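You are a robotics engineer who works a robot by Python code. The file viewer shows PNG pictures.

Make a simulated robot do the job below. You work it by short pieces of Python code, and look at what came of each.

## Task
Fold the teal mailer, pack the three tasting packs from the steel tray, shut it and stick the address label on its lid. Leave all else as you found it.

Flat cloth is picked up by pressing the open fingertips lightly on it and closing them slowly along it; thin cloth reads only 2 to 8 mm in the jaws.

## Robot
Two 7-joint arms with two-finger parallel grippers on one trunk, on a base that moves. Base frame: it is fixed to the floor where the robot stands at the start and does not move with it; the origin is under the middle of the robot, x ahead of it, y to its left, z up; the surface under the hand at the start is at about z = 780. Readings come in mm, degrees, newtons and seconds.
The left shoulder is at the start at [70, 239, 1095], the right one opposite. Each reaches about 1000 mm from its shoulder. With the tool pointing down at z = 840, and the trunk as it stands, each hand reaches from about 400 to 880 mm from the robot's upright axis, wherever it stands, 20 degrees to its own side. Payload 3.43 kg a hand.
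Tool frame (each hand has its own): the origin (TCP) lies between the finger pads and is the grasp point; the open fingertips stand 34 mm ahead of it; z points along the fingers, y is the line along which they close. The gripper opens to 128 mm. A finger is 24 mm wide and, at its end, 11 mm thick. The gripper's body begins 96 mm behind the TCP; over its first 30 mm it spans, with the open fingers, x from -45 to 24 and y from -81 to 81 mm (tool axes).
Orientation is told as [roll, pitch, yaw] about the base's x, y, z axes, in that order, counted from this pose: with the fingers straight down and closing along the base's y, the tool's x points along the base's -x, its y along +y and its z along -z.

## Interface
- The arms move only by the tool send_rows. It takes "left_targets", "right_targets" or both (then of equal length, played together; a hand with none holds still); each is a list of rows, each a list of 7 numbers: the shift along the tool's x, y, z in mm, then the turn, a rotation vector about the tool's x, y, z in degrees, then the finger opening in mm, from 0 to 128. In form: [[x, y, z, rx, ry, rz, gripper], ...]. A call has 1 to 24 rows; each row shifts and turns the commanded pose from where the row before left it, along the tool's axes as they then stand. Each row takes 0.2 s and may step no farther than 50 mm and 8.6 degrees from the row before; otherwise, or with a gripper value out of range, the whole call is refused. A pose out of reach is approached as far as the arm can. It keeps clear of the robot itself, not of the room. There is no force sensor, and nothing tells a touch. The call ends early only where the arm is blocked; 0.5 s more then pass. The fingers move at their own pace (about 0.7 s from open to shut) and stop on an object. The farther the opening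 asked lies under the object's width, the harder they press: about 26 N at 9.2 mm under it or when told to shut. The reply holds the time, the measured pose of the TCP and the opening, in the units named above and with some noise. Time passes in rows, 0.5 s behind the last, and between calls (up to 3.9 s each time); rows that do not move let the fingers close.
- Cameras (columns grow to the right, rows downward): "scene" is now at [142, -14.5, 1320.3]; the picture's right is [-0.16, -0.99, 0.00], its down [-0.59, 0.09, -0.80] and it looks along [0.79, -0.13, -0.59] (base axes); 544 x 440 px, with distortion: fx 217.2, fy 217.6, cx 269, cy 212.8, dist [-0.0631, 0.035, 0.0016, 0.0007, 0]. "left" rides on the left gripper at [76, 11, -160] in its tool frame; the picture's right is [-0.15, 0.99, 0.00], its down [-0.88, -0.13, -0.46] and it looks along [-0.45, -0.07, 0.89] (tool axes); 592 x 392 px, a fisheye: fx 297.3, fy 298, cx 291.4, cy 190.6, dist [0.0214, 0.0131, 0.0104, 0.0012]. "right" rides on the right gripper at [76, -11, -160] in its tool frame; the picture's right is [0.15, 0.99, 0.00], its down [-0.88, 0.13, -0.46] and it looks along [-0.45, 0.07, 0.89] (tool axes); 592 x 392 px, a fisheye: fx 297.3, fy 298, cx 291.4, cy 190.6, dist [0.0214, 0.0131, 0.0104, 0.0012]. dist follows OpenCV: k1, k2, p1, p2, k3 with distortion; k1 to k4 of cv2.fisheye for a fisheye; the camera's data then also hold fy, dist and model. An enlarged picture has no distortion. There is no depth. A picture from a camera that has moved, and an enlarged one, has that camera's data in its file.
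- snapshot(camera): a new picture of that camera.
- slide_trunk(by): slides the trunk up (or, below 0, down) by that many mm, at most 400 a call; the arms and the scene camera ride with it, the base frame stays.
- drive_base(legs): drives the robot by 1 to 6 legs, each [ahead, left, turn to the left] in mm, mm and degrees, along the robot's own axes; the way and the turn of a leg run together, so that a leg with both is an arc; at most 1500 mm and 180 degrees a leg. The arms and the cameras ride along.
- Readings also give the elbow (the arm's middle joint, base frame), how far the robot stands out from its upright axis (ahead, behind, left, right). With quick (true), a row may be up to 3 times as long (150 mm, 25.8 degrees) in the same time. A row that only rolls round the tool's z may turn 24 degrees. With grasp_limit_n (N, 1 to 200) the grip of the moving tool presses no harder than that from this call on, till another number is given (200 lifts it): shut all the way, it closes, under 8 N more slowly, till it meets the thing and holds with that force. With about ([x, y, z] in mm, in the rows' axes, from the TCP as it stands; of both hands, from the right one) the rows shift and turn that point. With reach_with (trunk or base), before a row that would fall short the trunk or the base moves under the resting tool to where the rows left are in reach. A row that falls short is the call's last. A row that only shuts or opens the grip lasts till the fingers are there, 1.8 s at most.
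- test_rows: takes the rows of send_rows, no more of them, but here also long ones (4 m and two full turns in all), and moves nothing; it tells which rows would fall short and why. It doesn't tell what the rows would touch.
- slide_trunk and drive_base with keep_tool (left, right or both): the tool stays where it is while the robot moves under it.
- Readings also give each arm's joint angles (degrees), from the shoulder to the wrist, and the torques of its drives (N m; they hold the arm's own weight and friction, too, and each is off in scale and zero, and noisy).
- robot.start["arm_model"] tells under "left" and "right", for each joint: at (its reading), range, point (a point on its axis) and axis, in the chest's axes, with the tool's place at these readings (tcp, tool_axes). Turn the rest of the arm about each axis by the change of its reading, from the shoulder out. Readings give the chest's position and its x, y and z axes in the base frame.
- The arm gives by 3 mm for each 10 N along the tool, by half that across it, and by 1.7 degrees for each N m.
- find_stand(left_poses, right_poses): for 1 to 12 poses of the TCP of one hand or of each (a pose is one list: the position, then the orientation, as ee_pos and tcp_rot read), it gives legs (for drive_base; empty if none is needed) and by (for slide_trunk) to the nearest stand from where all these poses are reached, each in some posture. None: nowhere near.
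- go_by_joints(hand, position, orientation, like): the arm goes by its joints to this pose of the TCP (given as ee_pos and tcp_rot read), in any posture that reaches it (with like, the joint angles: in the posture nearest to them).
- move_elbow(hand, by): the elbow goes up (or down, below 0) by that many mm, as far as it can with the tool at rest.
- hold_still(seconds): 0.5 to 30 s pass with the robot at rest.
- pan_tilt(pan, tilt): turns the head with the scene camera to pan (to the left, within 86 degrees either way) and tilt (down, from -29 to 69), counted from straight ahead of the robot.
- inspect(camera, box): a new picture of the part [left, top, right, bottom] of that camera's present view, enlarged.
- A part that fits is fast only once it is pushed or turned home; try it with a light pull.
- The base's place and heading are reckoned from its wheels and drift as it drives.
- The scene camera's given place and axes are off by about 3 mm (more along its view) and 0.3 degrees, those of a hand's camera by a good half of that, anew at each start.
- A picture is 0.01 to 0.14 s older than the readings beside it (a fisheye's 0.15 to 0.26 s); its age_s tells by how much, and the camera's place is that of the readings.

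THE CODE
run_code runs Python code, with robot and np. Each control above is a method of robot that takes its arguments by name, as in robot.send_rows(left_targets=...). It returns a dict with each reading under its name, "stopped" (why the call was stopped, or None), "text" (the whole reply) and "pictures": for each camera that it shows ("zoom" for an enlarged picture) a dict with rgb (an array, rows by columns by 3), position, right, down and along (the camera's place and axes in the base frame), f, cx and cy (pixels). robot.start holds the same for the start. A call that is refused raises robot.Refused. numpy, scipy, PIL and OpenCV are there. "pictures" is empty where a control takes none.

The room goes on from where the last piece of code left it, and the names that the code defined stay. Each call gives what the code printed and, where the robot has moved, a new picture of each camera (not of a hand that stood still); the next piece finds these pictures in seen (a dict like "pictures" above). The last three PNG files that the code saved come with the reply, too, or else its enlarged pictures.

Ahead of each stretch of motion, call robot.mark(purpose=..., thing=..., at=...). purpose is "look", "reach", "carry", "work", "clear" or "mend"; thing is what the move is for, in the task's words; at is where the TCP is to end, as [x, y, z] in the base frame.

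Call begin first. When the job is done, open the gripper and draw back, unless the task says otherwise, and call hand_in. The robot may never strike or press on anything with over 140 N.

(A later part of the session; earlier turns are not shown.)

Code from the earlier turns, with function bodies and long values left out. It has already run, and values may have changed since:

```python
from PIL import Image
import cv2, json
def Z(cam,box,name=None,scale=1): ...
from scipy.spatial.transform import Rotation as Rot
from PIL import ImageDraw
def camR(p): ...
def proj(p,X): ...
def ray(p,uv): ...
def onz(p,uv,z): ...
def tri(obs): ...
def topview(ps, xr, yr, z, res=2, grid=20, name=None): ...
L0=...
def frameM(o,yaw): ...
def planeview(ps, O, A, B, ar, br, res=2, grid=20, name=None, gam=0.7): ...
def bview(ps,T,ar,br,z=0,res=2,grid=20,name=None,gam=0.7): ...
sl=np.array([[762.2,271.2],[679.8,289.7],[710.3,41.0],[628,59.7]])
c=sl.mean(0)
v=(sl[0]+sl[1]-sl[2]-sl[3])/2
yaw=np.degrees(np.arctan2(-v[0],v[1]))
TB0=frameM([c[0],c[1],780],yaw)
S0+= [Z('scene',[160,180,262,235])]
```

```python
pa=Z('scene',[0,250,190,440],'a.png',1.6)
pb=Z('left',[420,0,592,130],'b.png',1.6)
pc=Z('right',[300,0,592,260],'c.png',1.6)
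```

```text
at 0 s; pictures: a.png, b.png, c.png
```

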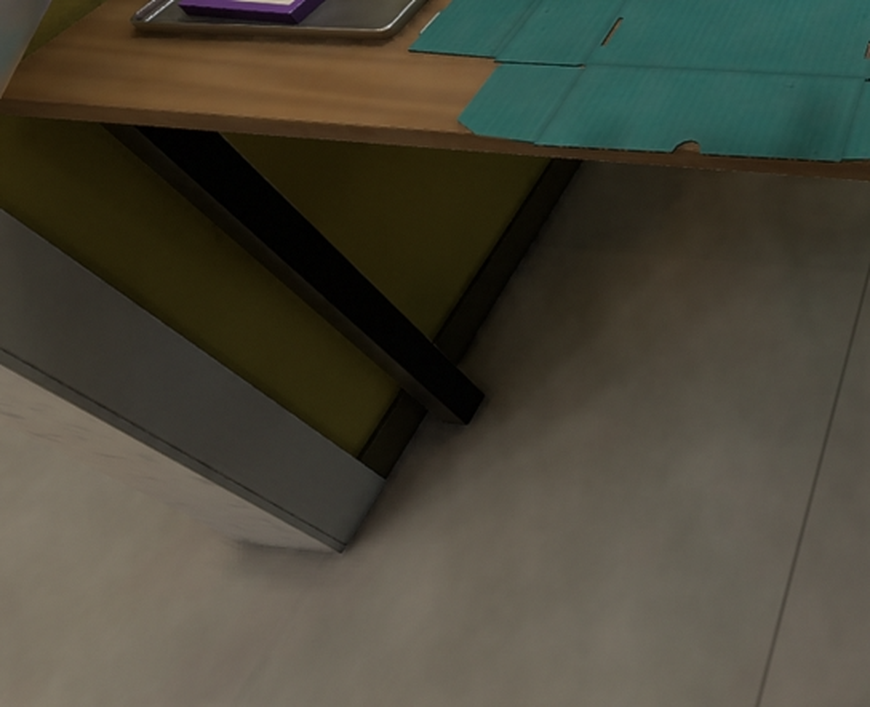

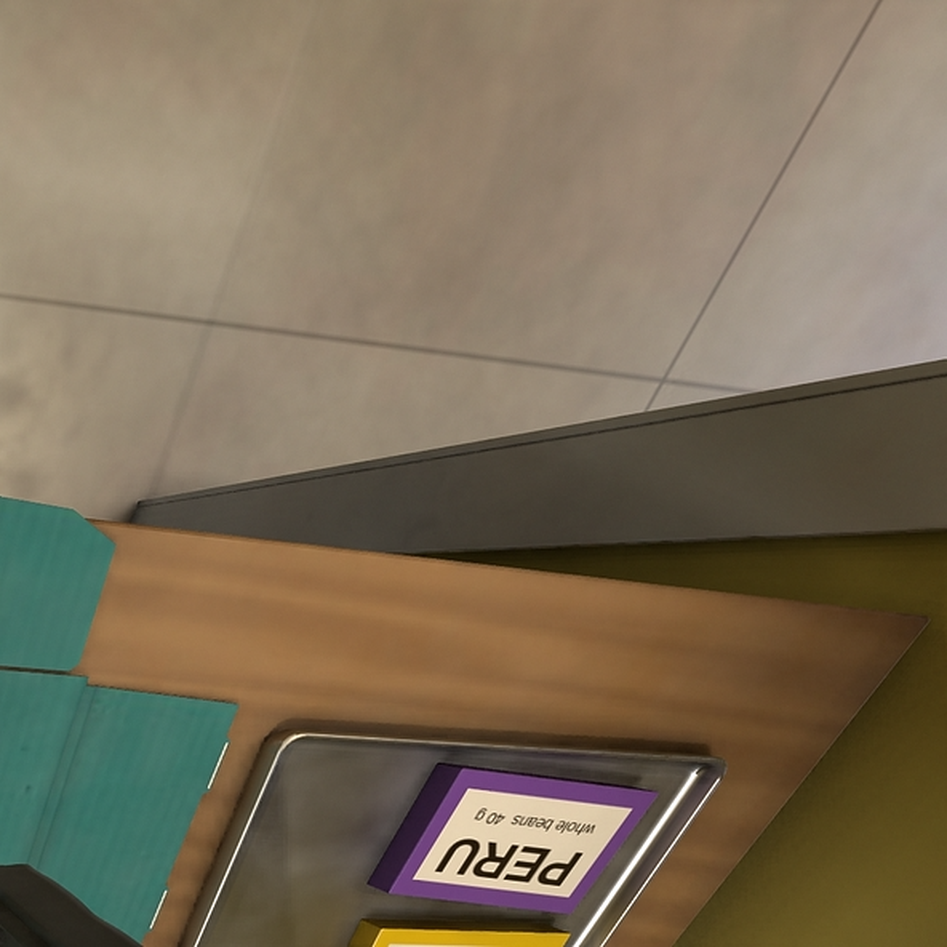

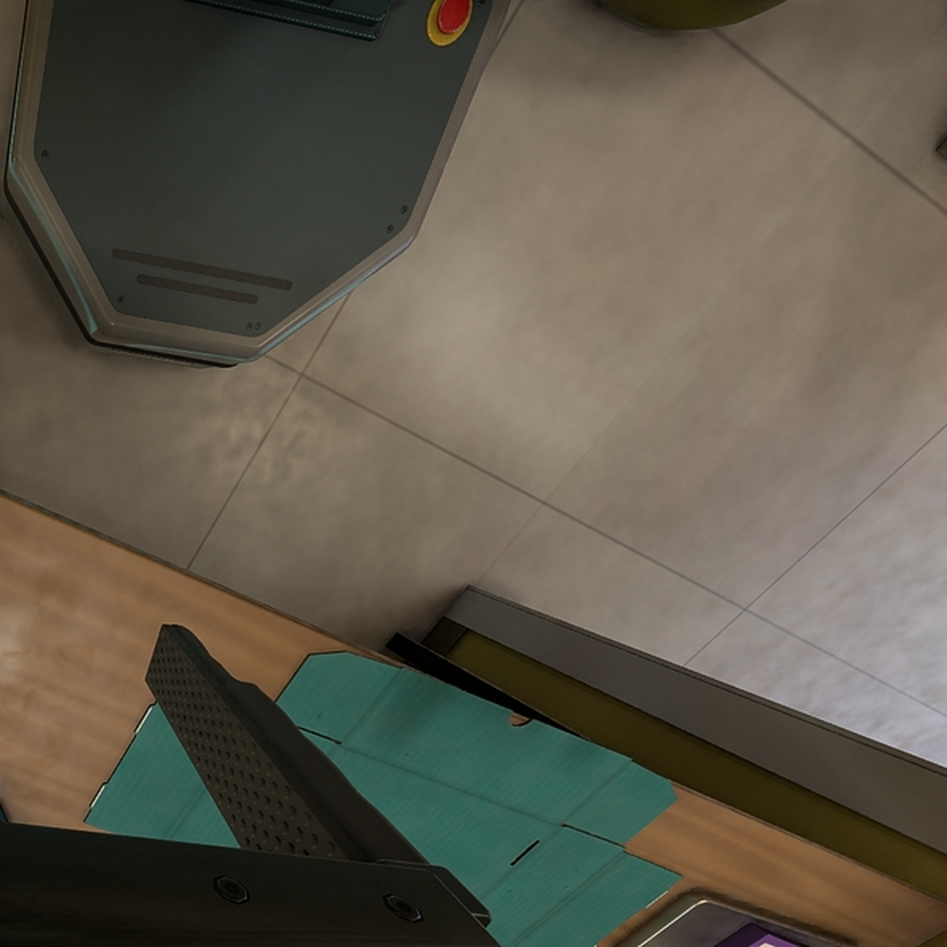

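```python
def toB(T,X): return (np.asarray(X,float)-T[:3,3])@T[:3,:3]
def frB(T,x): return T[:3,3]+np.asarray(x,float)@T[:3,:3].T
for p,uv in [(pa,(343/1.6,552/1.6)),(pa,(385/1.6,480/1.6)),(pa,(470/1.6,422/1.6)),(pc,(470/1.6,587/1.6)),(pc,(690/1.6,30/1.6)),(pc,(600/1.6,2/1.6)),(pc,(785/1.6,2/1.6)),(pc,(938/1.6,148/1.6))]:
    X=onz(p,uv,0); print(X.round(),toB(TB0,X).round())
bview([robot.start['pictures']['right']],TB0,(-1600,300),(-1000,1300),-780,0.5,100,'a.png')
# arm model
AM=robot.start['arm_model']
def fk(side,q,chest=None):
    m=AM[side]; T=np.eye(4); pts=[]; axs=[]
    for i in range(7):
        a=np.array(m['axis'][i]); a/=np.linalg.norm(a); p=np.array(m['point'][i])
        pts.append(T[:3,:3]@p+T[:3,3]); axs.append(T[:3,:3]@a)
        R=Rot.from_rotvec(a*np.radians(q[i]-m['at'][i])).as_matrix()
        A=np.eye(4); A[:3,:3]=R; A[:3,3]=p-R@p; T=T@A
    E=np.eye(4); E[:3,:3]=Rot.from_matrix(np.array(m['tool_axes']).T).as_matrix(); E[:3,3]=m['tcp']
    T=T@E; pts=np.array(pts); axs=np.array(axs)
    if chest is not None:
        T=chest@T; pts=pts@chest[:3,:3].T+chest[:3,3]; axs=axs@chest[:3,:3].T
    return T,pts,axs
def chestM(r):
    C=np.eye(4); C[:3,:3]=Rot.from_matrix(np.array(r['chest axes']).T).as_matrix(); C[:3,3]=r['chest position']; return C
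R0=np.diag([-1.,1,-1])
def poseM(pos,rpy):
    T=np.eye(4); T[:3,:3]=Rot.from_euler('xyz',rpy,degrees=True).as_matrix()@R0; T[:3,3]=pos; return T
def rpyOf(T): return Rot.from_matrix(T[:3,:3]@R0.T).as_euler('xyz',degrees=True)
s=robot.start
for side in ('left','right'):
    T,pts,_=fk(side,s[side+'_joint angles'],chestM(s)); print(T[:3,3].round(1),rpyOf(T).round(1),pts.round())
    print(fk(side,np.zeros(7))[1].round(), fk(side,np.zeros(7))[0].round(2))
print([m for m in dir(robot) if not m.startswith('_')])
```

```text
[575. 831.   0.] [-264.  623. -780.]
[650. 816.   0.] [-187.  625. -780.]
[705. 730.   0.] [-114.  553. -780.]
[582. 833.   0.] [-257.  627. -780.]
[-259.  695.    0.] [-1047.   307.  -780.]
[-265.  544.    0.] [-1020.   159.  -780.]
[-305.  812.    0.] [-1118.   410.  -780.]
[-198. 1180.    0.] [-1094.   794.  -780.]
[ 657.   154.2 1033.3] [ 0.1 -0.2  0. ] [[  70.  163. 1095.]
 [  70.  239. 1095.]
 [ 186.  295. 1100.]
 [ 469.  396. 1125.]
 [ 548.  330. 1171.]
 [ 656.  154. 1269.]
 [ 656.  154. 1214.]]
[[  65.  164.    0.]
 [  65.  240.    0.]
 [  66.  240. -128.]
 [ 100.  240. -428.]
 [  68.  240. -536.]
 [  69.  240. -764.]
 [  69.  240. -819.]] [[-1.0000e+00 -0.0000e+00  0.0000e+00  6.9570e+01]
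 [-0.0000e+00  1.0000e+00 -0.0000e+00  2.3935e+02]
 [-0.0000e+00 -0.0000e+00 -1.0000e+00 -1.0005e+03]
 [ 0.0000e+00  0.0000e+00  0.0000e+00  1.0000e+00]]
[ 449.7 -257.7 1015.5] [ 0.  -0.2  0. ] [[  70. -163. 1095.]
 [  70. -240. 1095.]
 [ 153. -338. 1091.]
 [ 368. -549. 1099.]
 [ 414. -462. 1154.]
 [ 449. -258. 1251.]
 [ 449. -258. 1196.]]
[[  65. -163.    1.]
 [  65. -239.    1.]
 [  66. -239. -128.]
 [ 100. -239. -427.]
 [  68. -239. -535.]
 [  69. -239. -764.]
 [  69. -239. -819.]] [[  -1.     -0.      0.     69.74]
 [  -0.      1.     -0.   -239.26]
 [  -0.     -0.     -1.   -999.99]
 [   0.      0.      0.      1.  ]]
['Refused', 'start']
at 0 s; pictures: a.png
```

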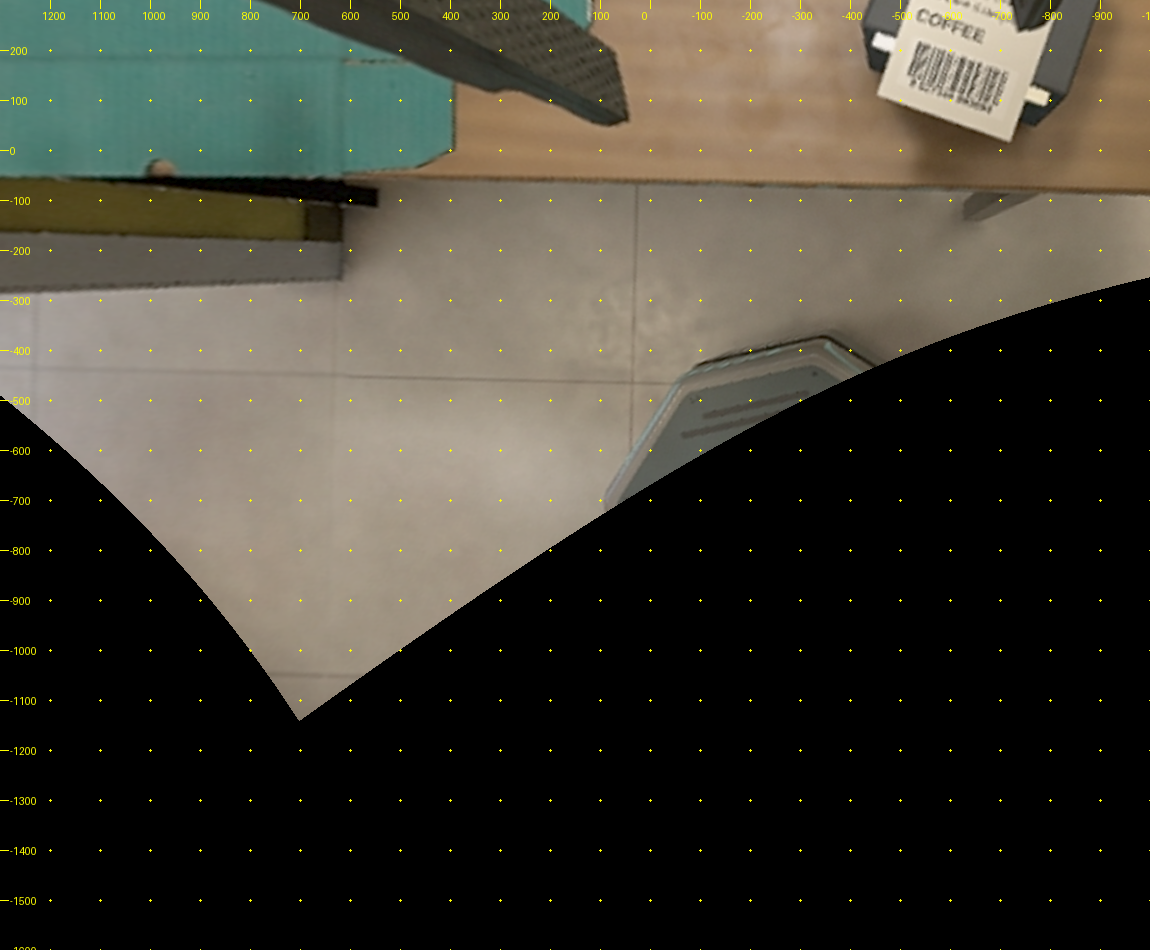

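```python
robot.mark(purpose="look",thing="floor room on the left before driving to the mailer",at=[662,154,1031])
r=robot.pan_tilt(pan=80,tilt=50)
print(r['text']); print(r['pictures'].keys())
```

```text
time_s: 2.0
left_ee_pos: [662.0, 153.4, 1030.6]
left_tcp_rot: [0.1, 0.2, 0.2]
left_grip_width: 128.1
left_joint angles: [92.5, 25.4, -65.8, 83.4, 89.2, -115.4, 58.4]
left_joint torques: [30.55, -0.14, 10.22, -1.66, -0.36, -0.15, -0.16]
left_elbow: [470.2, 395.4, 1127.9]
right_ee_pos: [454.5, -259.6, 1013.5]
right_tcp_rot: [0.1, 0.1, 0.0]
right_grip_width: 128.2
right_joint angles: [87.5, 49.9, -57.5, 126.5, -72.1, 115.1, -99.8]
right_joint torques: [27.58, -3.14, 11.53, -0.68, -0.07, -0.07, 0.0]
right_elbow: [368.1, -550.1, 1096.7]
trunk travel left (down, up): [-575.0, 365.0]
robot x, y, heading: [-1.9, 1.8, 0.1]
stands out: [718.0, 299.0, 481.0, 632.0]
chest position: [5.1, -0.6, 1094.3]
chest axes: [[1.0, 0.0, -0.0043], [0.0, 1.0, 0.0006], [0.0043, -0.0006, 1.0]]
head pan, tilt: [80.0, 50.0]
dict_keys([])
at 2 s; pictures: scene
```

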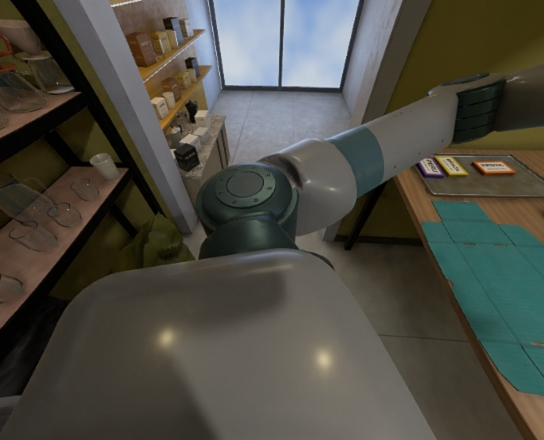

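```python
SL=seen['scene']; print({a:b for a,b in SL.items() if a!='rgb'})
pa=Z('scene',[0,120,240,360]); 
Image.fromarray((255*(pa['rgb']/255.)**0.55).astype(np.uint8)).resize((1088,int(1088*pa['rgb'].shape[0]/pa['rgb'].shape[1])),Image.LANCZOS).save('a.png')
pb=Z('right',[440,0,592,60]); 
Image.fromarray((255*(pb['rgb']/255.)**0.55).astype(np.uint8)).save('b.png')
for uv in [(195,230),(190,260),(110,270),(60,310)]:
    print(uv,[toB(TB0,onz(SL,uv,z)).round() for z in (0,200,400)])
SP=[SL,Z('scene',[400,130,544,220])]
bview(SP,TB0,(-180,400),(250,650),25,2,20,'c.png')
```

```text
{'position': array([  69. ,   75. , 1300.7]), 'right': array([ 0.9847, -0.1739, -0.0043]), 'down': array([-0.1361, -0.7544, -0.6422]), 'along': array([ 0.1084,  0.633 , -0.7666]), 'f': 217.2, 'cx': 269.0, 'cy': 212.8, 'fy': 217.6, 'dist': array([-0.0631,  0.035 ,  0.0016,  0.0007,  0.    ]), 'model': 'radial', 'age_s': 0.108}
(195, 230) [array([-1187.,   674.,  -780.]), array([-1095.,   535.,  -580.]), array([-1003.,   397.,  -380.])]
(190, 260) [array([-1156.,   430.,  -780.]), array([-1069.,   329.,  -580.]), array([-982.,  228., -380.])]
(110, 270) [array([-1669.,   330.,  -780.]), array([-1503.,   245.,  -580.]), array([-1338.,   159.,  -380.])]
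(60, 310) [array([-1830.,    77.,  -780.]), array([-1640.,    30.,  -580.]), array([-1449.,   -16.,  -380.])]
at 2 s; pictures: a.png, b.png, c.png
```

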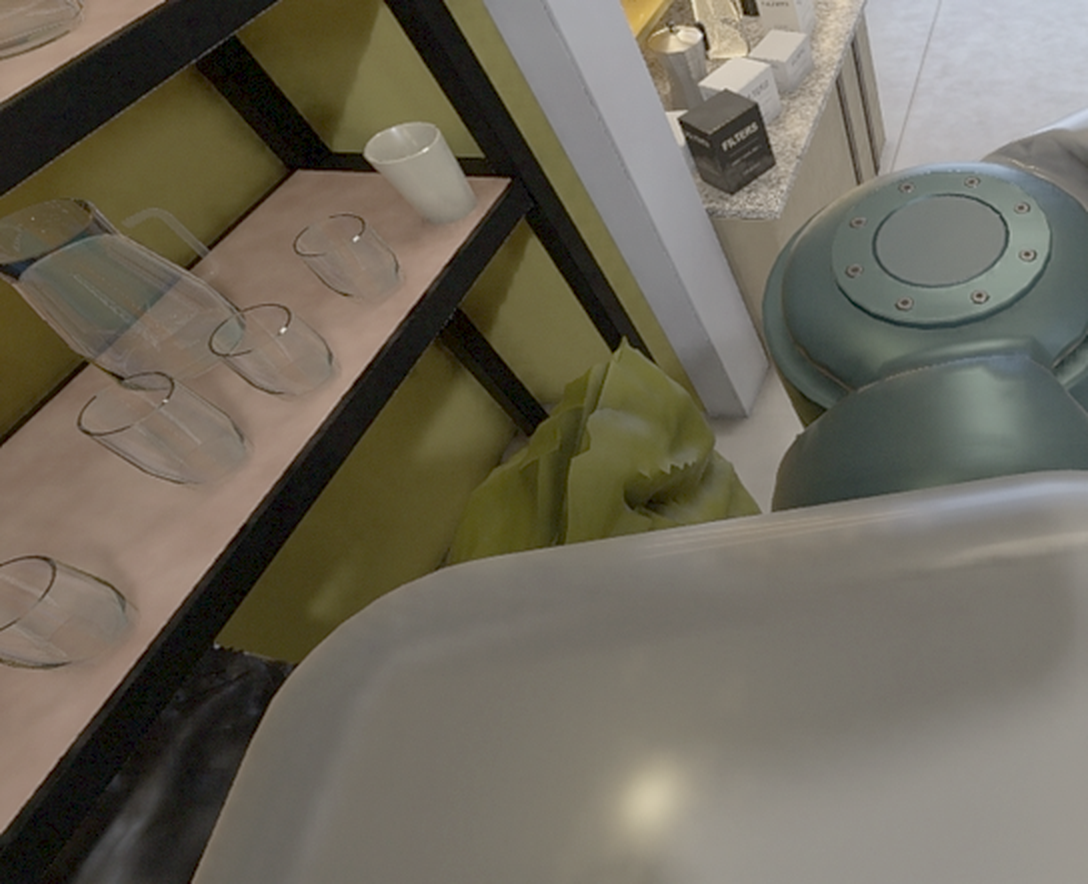

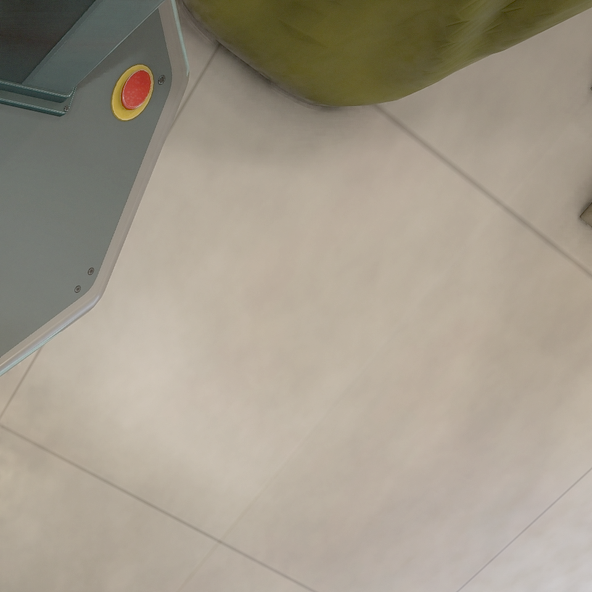

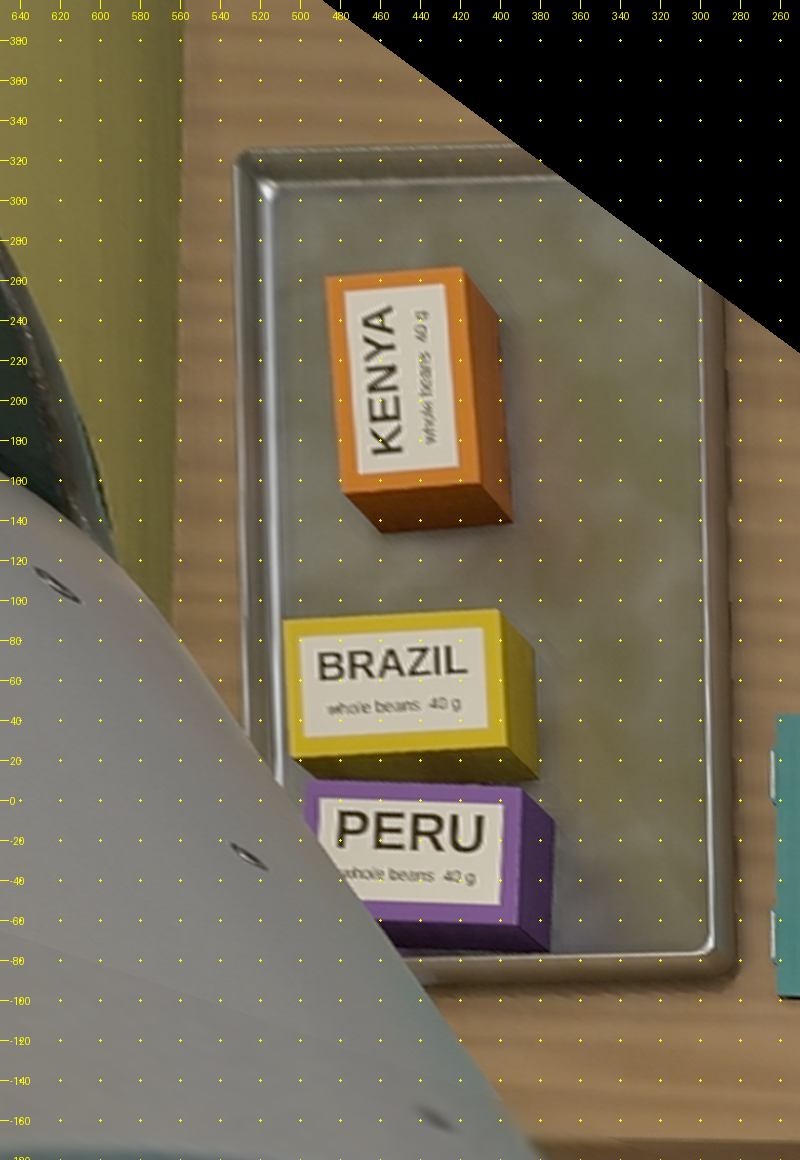

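```python
def toolM(r,side): return poseM(r[side+'_ee_pos'],r[side+'_tcp_rot'])
TR=toolM(robot.start,'right'); TL=toolM(robot.start,'left')
ps=robot.start['pictures']['scene']
# view of tool's y-z plane at x=+12 (side facing the robot); up = -z
planeview([ps],TR[:3,3]+12*TR[:3,0],-TR[:3,2],TR[:3,1],(-60,330),(-160,160),3,20,'a.png',0.5)
planeview([ps],TL[:3,3]+12*TL[:3,0],-TL[:3,2],TL[:3,1],(-60,330),(-160,160),3,20,'b.png',0.5)
Image.fromarray((255*(ps['rgb']/255.)**0.55).astype(np.uint8)).resize((1360,1100),Image.LANCZOS).save('c.png')
```

```text
at 2 s; pictures: a.png, b.png, c.png
```

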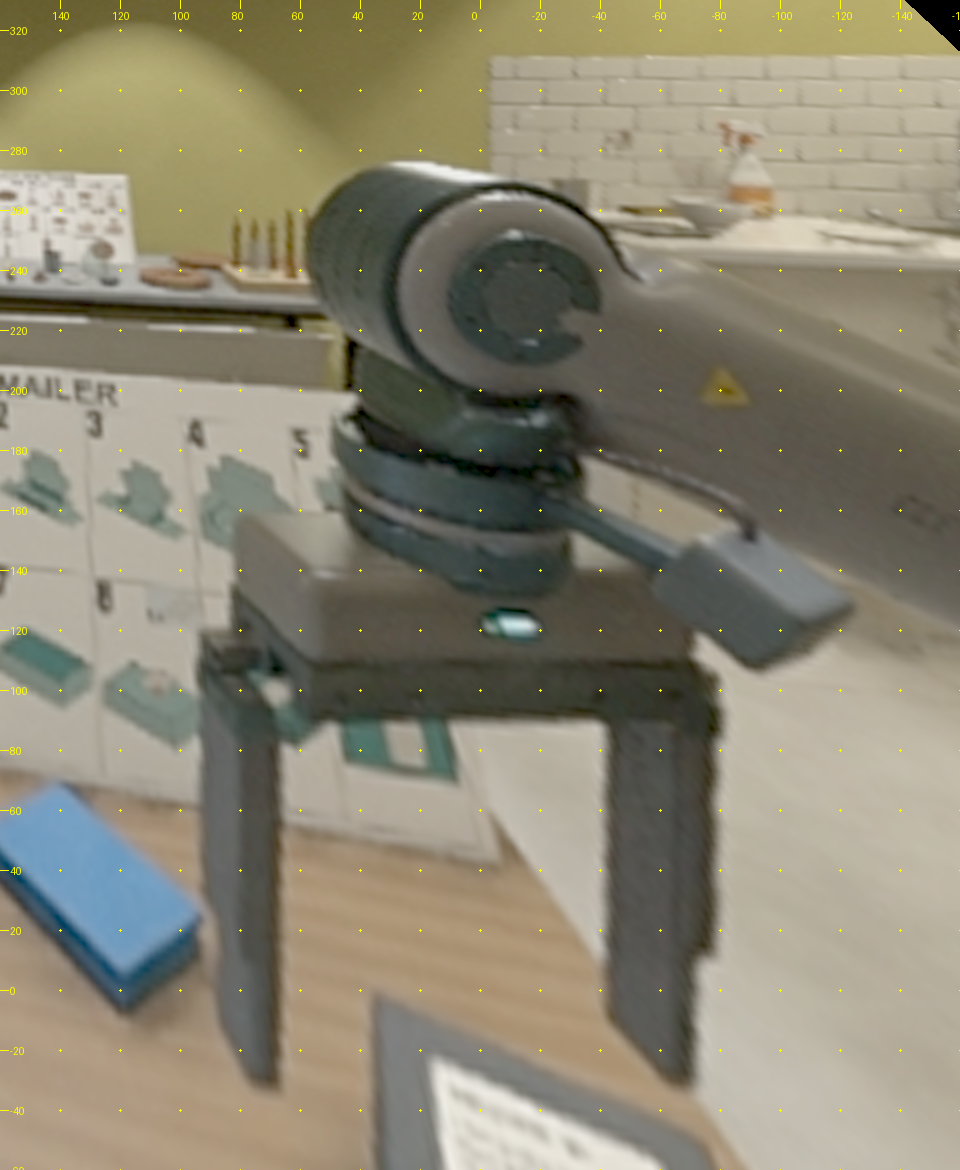

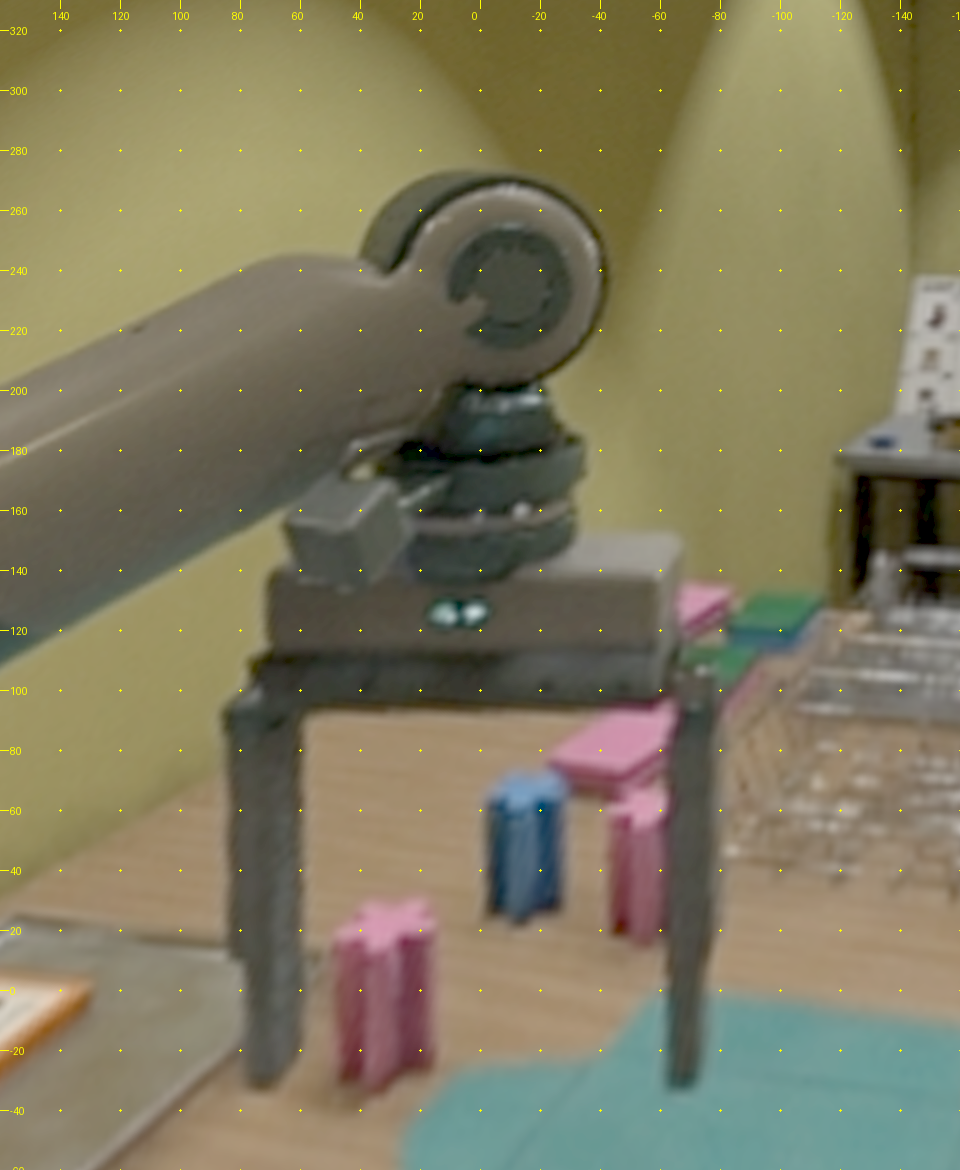

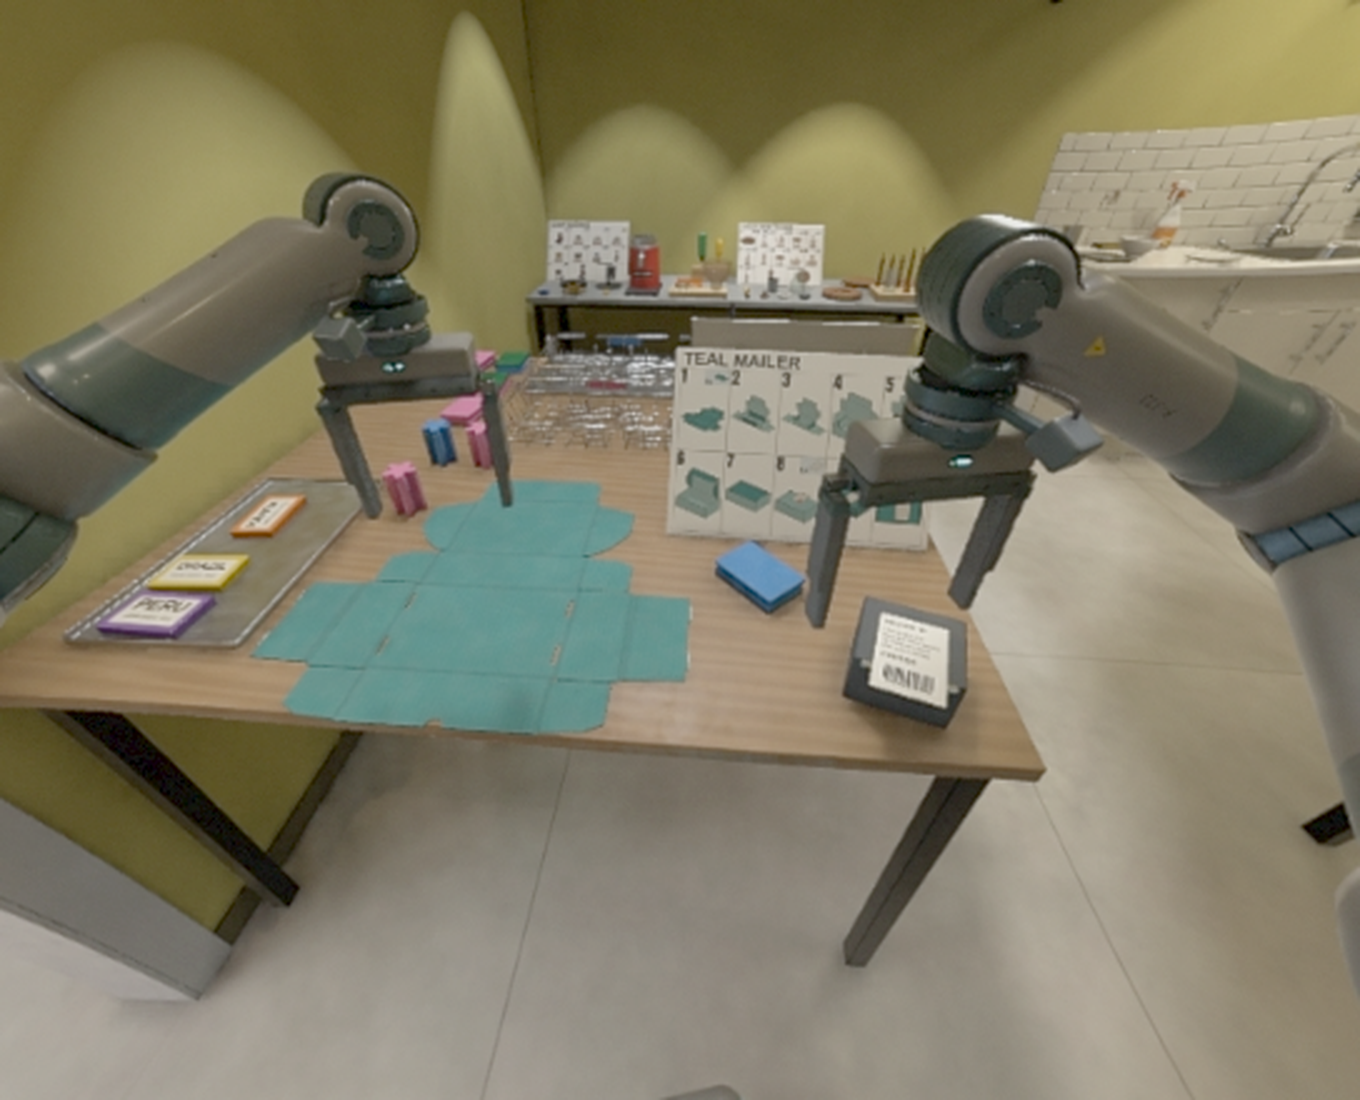

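```python
from scipy.spatial.transform import Slerp
from scipy.optimize import least_squares
def RX(a): return Rot.from_euler('x',a,degrees=True).as_matrix()
def RY(a): return Rot.from_euler('y',a,degrees=True).as_matrix()
def RZ(a): return Rot.from_euler('z',a,degrees=True).as_matrix()
def H(R=np.eye(3),p=(0,0,0)):
    T=np.eye(4); T[:3,:3]=R; T[:3,3]=p; return T
def ap(T,P): return np.asarray(P,float)@T[:3,:3].T+T[:3,3]
def tp(p,roll=0,pitch=0,yaw=0,pt=(0,0,34),spin=0):
    # tool pose whose tool point pt lies at p; pitch<0 points forward, roll>0 points left
    R=RZ(yaw)@RY(pitch)@RX(roll)@RZ(spin)@R0
    return H(R,np.asarray(p,float)-R@np.asarray(pt,float))
# ---- box model: mid-plane panels
def rotabout(p,R): return H(R,np.asarray(p,float)-R@np.asarray(p,float))
A0=dict(F=0,B=0,FL=0,FR=0,BL=0,BR=0,L=0,L1=0,L2=0,R=0,R1=0,R2=0,lid=0,DL=0,DR=0,T=0)
DIM=dict(hu=79.3,hv=123.3,wv=120.5,H=78.3,ear=75,so=79.3,sp=6,si=77,lid=155,lv=113,df=69,tk=72,tv=108,w=1.0)
def panels(a,D=DIM):
    a={**A0,**a}; hu,hv,wv,Hh,w=D['hu'],D['hv'],D['wv'],D['H'],D['w']; out={}
    def put(n,T,pts): out[n]=ap(T,[(x,y,w) for x,y in pts])
    I=np.eye(4); put('base',I,[(-hu,-hv),(hu,-hv),(hu,hv),(-hu,hv)])
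    for n,s in (('F',-1),('B',1)):
        T=rotabout((s*hu,0,w),RY(-s*a[n])); put(n,T,[(s*hu,-wv),(s*(hu+Hh),-wv),(s*(hu+Hh),wv),(s*hu,wv)])
        for m,t in (('L',1),('R',-1)):
            Te=T@rotabout((0,t*wv,w),RX(t*a[n+m])); e=D['ear']
            put(n+m,Te,[(s*(hu+3.5),t*wv),(s*(hu+3.5),t*(wv+e)),(s*(hu+61),t*(wv+e)),(s*(hu+73.5),t*(wv+51)),(s*(hu+76.8),t*wv)])
        if n=='B':
            u0=hu+Hh; Tl=T@rotabout((u0,0,w),RY(-a['lid'])); u1=u0+D['lid']; lv=D['lv']
            put('lid',Tl,[(u0,-lv),(u1,-lv),(u1,lv),(u0,lv)])
            for m,t in (('L',1),('R',-1)):
                Td=Tl@rotabout((0,t*lv,w),RX(t*a['D'+m]))
                put('D'+m,Td,[(u0+x,t*(lv+y)) for x,y in [(2,0),(4,14),(12,28),(28,43),(46,57),(66,69),(123,69),(148,0)]])
            Tt=Tl@rotabout((u1,0,w),RY(-a['T'])); tv=D['tv']; k=D['tk']
            put('T',Tt,[(u1,-tv),(u1+k-20,-tv),(u1+k-6,-tv+6),(u1+k,-tv+20),(u1+k,tv-20),(u1+k-6,tv-6),(u1+k-20,tv),(u1,tv)])
    for m,t in (('L',1),('R',-1)):
        T=rotabout((0,t*hv,w),RX(t*a[m])); v1=hv+D['so']; v2=v1+D['sp']; v3=v2+D['si']
        put(m,T,[(-81,t*hv),(81,t*hv),(81,t*v1),(-81,t*v1)])
        T=T@rotabout((0,t*v1,w),RX(t*a[m+'1'])); put(m+'1',T,[(-77,t*v1),(77,t*v1),(77,t*v2),(-77,t*v2)])
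        T=T@rotabout((0,t*v2,w),RX(t*a[m+'2'])); put(m+'2',T,[(-77,t*v2),(77,t*v2),(74,t*v3),(-74,t*v3)])
    return out
def gboxes(g,side):
    h=g/2; cy=11 if side=='left' else -11
    return {'tip+':(-12,12,h,h+11,-12,34),'tip-':(-12,12,-h-11,-h,-12,34),'fin+':(-12,12,h,h+17,-96,-12),'fin-':(-12,12,-h-17,-h,-96,-12),
            'body':(-45,24,-67,67,-147,-96),'neck':(-38,38,-38,38,-200,-147),'wrist':(-48,48,-48,48,-274,-200),'cam':(60,104,cy-20,cy+20,-192,-150)}
def boxdist(b,P):
    lo=np.array(b[0::2]); hi=np.array(b[1::2]); q=np.maximum(lo-P,P-hi)
    return np.linalg.norm(np.maximum(q,0),axis=1)+np.minimum(q.max(1),0)
def boxpts(b,st=12):
    ax=[np.linspace(b[2*i],b[2*i+1],max(2,int((b[2*i+1]-b[2*i])/st)+1)) for i in range(3)]
    return np.stack(np.meshgrid(*ax),-1).reshape(-1,3)
def polypts(P,st=4):
    o=P[0]; e1=P[1]-o; e1/=np.linalg.norm(e1); n=np.cross(P[1]-o,P[-1]-o); n/=np.linalg.norm(n); e2=np.cross(n,e1)
    Q=np.stack([(P-o)@e1,(P-o)@e2],1).astype(np.float32)
    g=np.stack(np.meshgrid(np.arange(Q[:,0].min(),Q[:,0].max(),st),np.arange(Q[:,1].min(),Q[:,1].max(),st)),-1).reshape(-1,2)
    ok=np.ones(len(g),bool); sg=np.sign(cv2.contourArea(Q,True))
    for i in range(len(Q)):
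        d=Q[(i+1)%len(Q)]-Q[i]; ok&=sg*(d[0]*(g[:,1]-Q[i,1])-d[1]*(g[:,0]-Q[i,0]))>=-1e-3
    pts=[o+g[ok,0:1]*e1+g[ok,1:2]*e2]
    for i in range(len(P)):
        a,b=P[i],P[(i+1)%len(P)]; pts.append(np.linspace(a,b,int(np.linalg.norm(b-a)/2)+2))
    return np.vstack(pts)
def clear_panels(T,g,side,a,thr=8):
    res={}; Ti=np.linalg.inv(T); gb=gboxes(g,side)
    for n,P in panels(a).items():
        Q=ap(Ti,polypts(P)); d={k:boxdist(b,Q).min() for k,b in gb.items()}; k=min(d,key=d.get)
        if d[k]<thr: res[n]=(k,round(float(d[k]),1))
    return res
def clear_hands(Tl,gl,Tr,gr):
    M=np.linalg.inv(Tr)@Tl; best=(1e9,)
    for k,b in gboxes(gl,'left').items():
        Q=ap(M,boxpts(b))
        for k2,b2 in gboxes(gr,'right').items():
            d=boxdist(b2,Q).min()
            if d<best[0]: best=(round(float(d),1),k,k2)
    return best
def lowest(T,g,side): 
    d={k:round(float(ap(T,boxpts(b,1000))[:,2].min()),1) for k,b in gboxes(g,side).items()}; return d
def overlay(p,TB,a=None,hands=(),name=None,scale=1,gam=0.7,only=None):
    im=Image.fromarray((255*(p['rgb']/255.)**gam).astype(np.uint8))
    im=im.resize((int(im.width*scale),int(im.height*scale)),Image.LANCZOS); d=ImageDraw.Draw(im)
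    def line(A,B,c):
        X=np.linspace(A,B,10)
        if ((X-p['position'])@p['along']).min()<5: return
        d.line([tuple(x) for x in (proj(p,X)+0.5)*scale-0.5],fill=c)
    if a is not None:
        for n,P in panels(a).items():
            if only and n not in only: continue
            W=ap(TB,P)
            for i in range(len(W)): line(W[i],W[(i+1)%len(W)],'red')
    for T,g,side in hands:
        for k,b in gboxes(g,side).items():
            if k[:3] not in('tip','fin'): continue
            C=ap(T,boxpts(b,1000))
            for i in range(8):
                for j in (1,2,4):
                    if i^j>i: line(C[i],C[i^j],'yellow')
    if name: im.save(name)
    return im
def ik(side,T,q0,chest,wreg=0.02):
    rg=np.array(AM[side]['range']); q0=np.clip(q0,rg[:,0]+.01,rg[:,1]-.01)
    def f(q):
        Tq,pts,_=fk(side,q,chest)
        return np.r_[Tq[:3,3]-T[:3,3],3*np.degrees(Rot.from_matrix(Tq[:3,:3]@T[:3,:3].T).as_rotvec()),wreg*(q-q0)]
    s=least_squares(f,q0,bounds=(rg[:,0],rg[:,1]),max_nfev=40)
    return s.x,np.linalg.norm(s.fun[:6]),fk(side,s.x,chest)[1]
def interp(T0,T1,t):
    return H(Slerp([0,1],Rot.from_matrix([T0[:3,:3],T1[:3,:3]]))(t).as_matrix(),T0[:3,3]*(1-t)+T1[:3,3]*t)
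def ikpath(side,Ts,q,chest,n=3):
    Tc=fk(side,q,chest)[0]
    for nm,T in Ts:
        for t in np.linspace(0,1,n+1)[1:]: q,e,pts=ik(side,interp(Tc,T,t),q,chest)
        Tc=T; print(side,nm,q.round(),'err',round(e,1),'elbow',pts[3].round())
    return q
# robot frame: box centre at (D,V)
for D,V,up in ((555,40,0),(555,40,100)):
    print('D',D,'up',up); ch=H(p=(5,0,1094+up)); B=H(p=(D,V,780)); B1=H(p=(D+85,V,780))
    ikpath('left',[('front0',B1@tp((-150,75,-30),0,-45,-20)),('front1',B1@tp((-50,75,50),0,-45,-20)),('lid',B@tp((185,100,15),-50)),('lid135',B@tp((20,100,85),-50)),
       ('side0',B@tp((-62,260,-15),-45)),('side1',B@tp((0,120,0),0))],np.array(robot.start['left_joint angles']),ch)
    ikpath('right',[('hold',B1@tp((20,-20,0))),('lever',B@tp((-62,-20,-12),0,-20)),('hold2',B@tp((0,-80,0),0,0,-90)),('ear',B@tp((100,-175,40),45)),('side0',B@tp((-62,-260,-15),45)),('side1',B@tp((0,-120,0),0))],np.array(robot.start['right_joint angles']),ch)
```

```text
D 555 up 0
left front0 [ 65.  44. -97. 144.  18. -84.  83.] err 18.4 elbow [368. 514. 951.]
left front1 [ 79.  45. -92. 137.  34. -77.  78.] err 0.0 elbow [ 392.  518. 1032.]
left lid [ 68.  34. -65.  62. 115. -73.  18.] err 0.0 elbow [420. 456. 968.]
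left lid135 [ 65.  54. -64. 106. 113. -63.  41.] err 0.0 elbow [325. 571. 993.]
left side0 [ 51.  74. -65. 107. 119. -61.  18.] err 0.0 elbow [ 196.  643. 1013.]
left side1 [ 77.  37. -80. 111.  81. -96.  73.] err 0.0 elbow [ 425.  471. 1022.]
right hold [  78.    8.  -77.   76. -104.   98. -115.] err 0.0 elbow [ 491. -271. 1014.]
right lever [  72.   13.  -84.  124. -124.  107.  -77.] err 0.0 elbow [ 474. -305.  965.]
right hold2 [  63.   17.  -61.  104. -112.  115.  -14.] err 0.0 elbow [ 451. -334.  919.]
right ear [  52.   36.  -39.   88.  -86.   86. -141.] err 0.0 elbow [ 372. -472.  897.]
right side0 [  28.   57.  -30.  114.  -80.   75. -143.] err 0.0 elbow [ 213. -589.  891.]
right side1 [  64.   22.  -62.  107. -109.  113. -105.] err 0.0 elbow [ 443. -376.  930.]
D 555 up 100
left front0 [ 42.  45. -88. 137.   0. -78.  74.] err 0.0 elbow [290. 518. 952.]
left front1 [ 56.  44. -81. 131.  20. -75.  68.] err 0.0 elbow [ 348.  513. 1013.]
left lid [ 58.  28. -54.  53. 106. -75.   9.] err 0.0 elbow [ 411.  418. 1003.]
left lid135 [ 48.  49. -53. 102. 104. -65.  35.] err 0.0 elbow [ 305.  548. 1009.]
left side0 [ 31.  66. -51. 100. 112. -62.  12.] err 0.0 elbow [ 192.  621. 1037.]
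left side1 [ 59.  34. -70. 107.  66. -99.  67.] err 0.0 elbow [ 395.  455. 1013.]
right hold [  71.    8.  -80.   72. -110.   90. -118.] err 0.0 elbow [ 477. -264. 1059.]
right lever [  62.   14.  -90.  119. -137.  101.  -81.] err 0.0 elbow [ 444. -314.  996.]
right hold2 [  51.   15.  -59.  101. -126.  111.  -22.] err 0.0 elbow [ 409. -326.  945.]
right ear [  45.   34.  -40.   83.  -90.   80. -151.] err 0.0 elbow [ 350. -460.  955.]
right side0 [  21.   53.  -33.  107.  -85.   70. -153.] err 0.0 elbow [ 195. -571.  953.]
right side1 [  53.   22.  -61.  103. -122.  108. -112.] err 0.0 elbow [ 406. -370.  960.]
at 2 s; pictures: none, as the robot has not moved
```

```python
goal=frB(TB0,[-680,-40,0])[:2]; cur=np.array(r['robot x, y, heading'])
turn=yaw-cur[2]; d=RZ(-cur[2]-turn/2)[:2,:2]@(goal-cur[:2]); print(goal,d,turn)
robot.mark(purpose="reach",thing="teal mailer",at=[float(x) for x in frB(TB0,[-18,114,350])])
r=robot.pan_tilt(pan=0,tilt=50)
r=robot.drive_base(legs=[[float(d[0]),float(d[1]),float(turn)]]); print(r['stopped'])
r=robot.slide_trunk(by=100)
print(r['text'])
```

```text
[ 22.9152521  275.85937399] [ -5.40532395 275.1274608 ] -12.798750086661613
None
time_s: 7.9
left_ee_pos: [704.4, 274.3, 1130.0]
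left_tcp_rot: [0.1, 0.3, -12.7]
left_grip_width: 128.1
left_joint angles: [92.5, 25.3, -65.7, 83.4, 89.2, -115.4, 58.4]
left_joint torques: [30.27, -0.97, 11.96, -0.17, -0.16, -0.1, -0.16]
left_elbow: [570.0, 553.8, 1225.4]
right_ee_pos: [410.8, -82.9, 1111.7]
right_tcp_rot: [0.1, 0.1, -12.8]
right_grip_width: 128.2
right_joint angles: [87.5, 49.9, -57.6, 126.5, -72.2, 115.1, -99.8]
right_joint torques: [28.44, -2.69, 12.0, -1.28, 0.09, -0.04, -0.01]
right_elbow: [260.3, -343.1, 1199.0]
trunk travel left (down, up): [-675.0, 265.0]
robot x, y, heading: [24.3, 272.3, -12.7]
stands out: [718.0, 299.0, 481.0, 632.0]
chest position: [30.0, 269.6, 1195.1]
chest axes: [[0.9753, -0.2209, -0.0047], [0.2209, 0.9753, 0.0006], [0.0044, -0.0016, 1.0]]
head pan, tilt: [-0.1, 50.0]
at 8 s; pictures: scene, right, left
```

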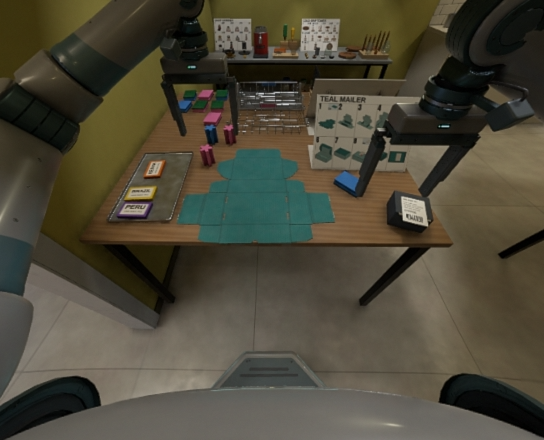

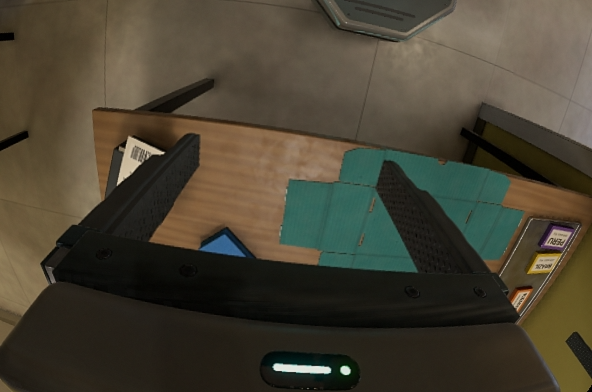

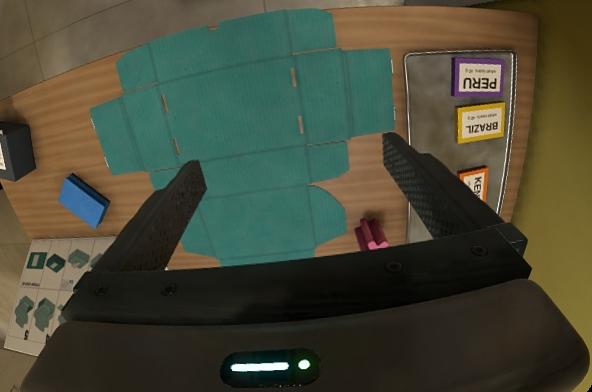

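```python
LAST=r
def zoomAt(cam,Xs,pad=6,ref=None):
    p=ref or seen[cam]; uv=proj(p,np.array(Xs)); h,w=p['rgb'].shape[:2]
    lo=np.maximum(uv.min(0)-pad,0); hi=np.minimum(uv.max(0)+pad,[w,h])
    if (hi-lo).min()<4: return None
    return Z(cam,[int(lo[0]),int(lo[1]),int(np.ceil(hi[0])),int(np.ceil(hi[1]))])
def tiles(cam,T,ur,vr,z=0,nu=1,nv=2,ref=None):
    out=[ref or seen[cam]]
    us=np.linspace(*ur,nu+1); vs=np.linspace(*vr,nv+1)
    for i in range(nu):
        for j in range(nv):
            p=zoomAt(cam,ap(T,[(u,v,z) for u in us[i:i+2] for v in vs[j:j+2]]),ref=ref)
            if p is not None: out.append(p)
    return out
S1=tiles('scene',TB0,(-180,180),(-300,300)); L1=tiles('left',TB0,(-180,180),(-300,300),nv=3); R1=tiles('right',TB0,(-180,120),(-300,300))
bview(S1,TB0,(-180,180),(-310,310),2,2,20,'a.png');bview(L1,TB0,(-180,180),(-310,310),2,2,20,'b.png');bview(R1,TB0,(-180,180),(-310,310),2,2,20,'c.png')
P1={k:v for k,v in seen.items()}
PK1=dict(left=Z('left',[430,45,520,215]),scene=Z('scene',[110,150,175,225]))
```

```text
at 8 s; pictures: a.png, b.png, c.png
```

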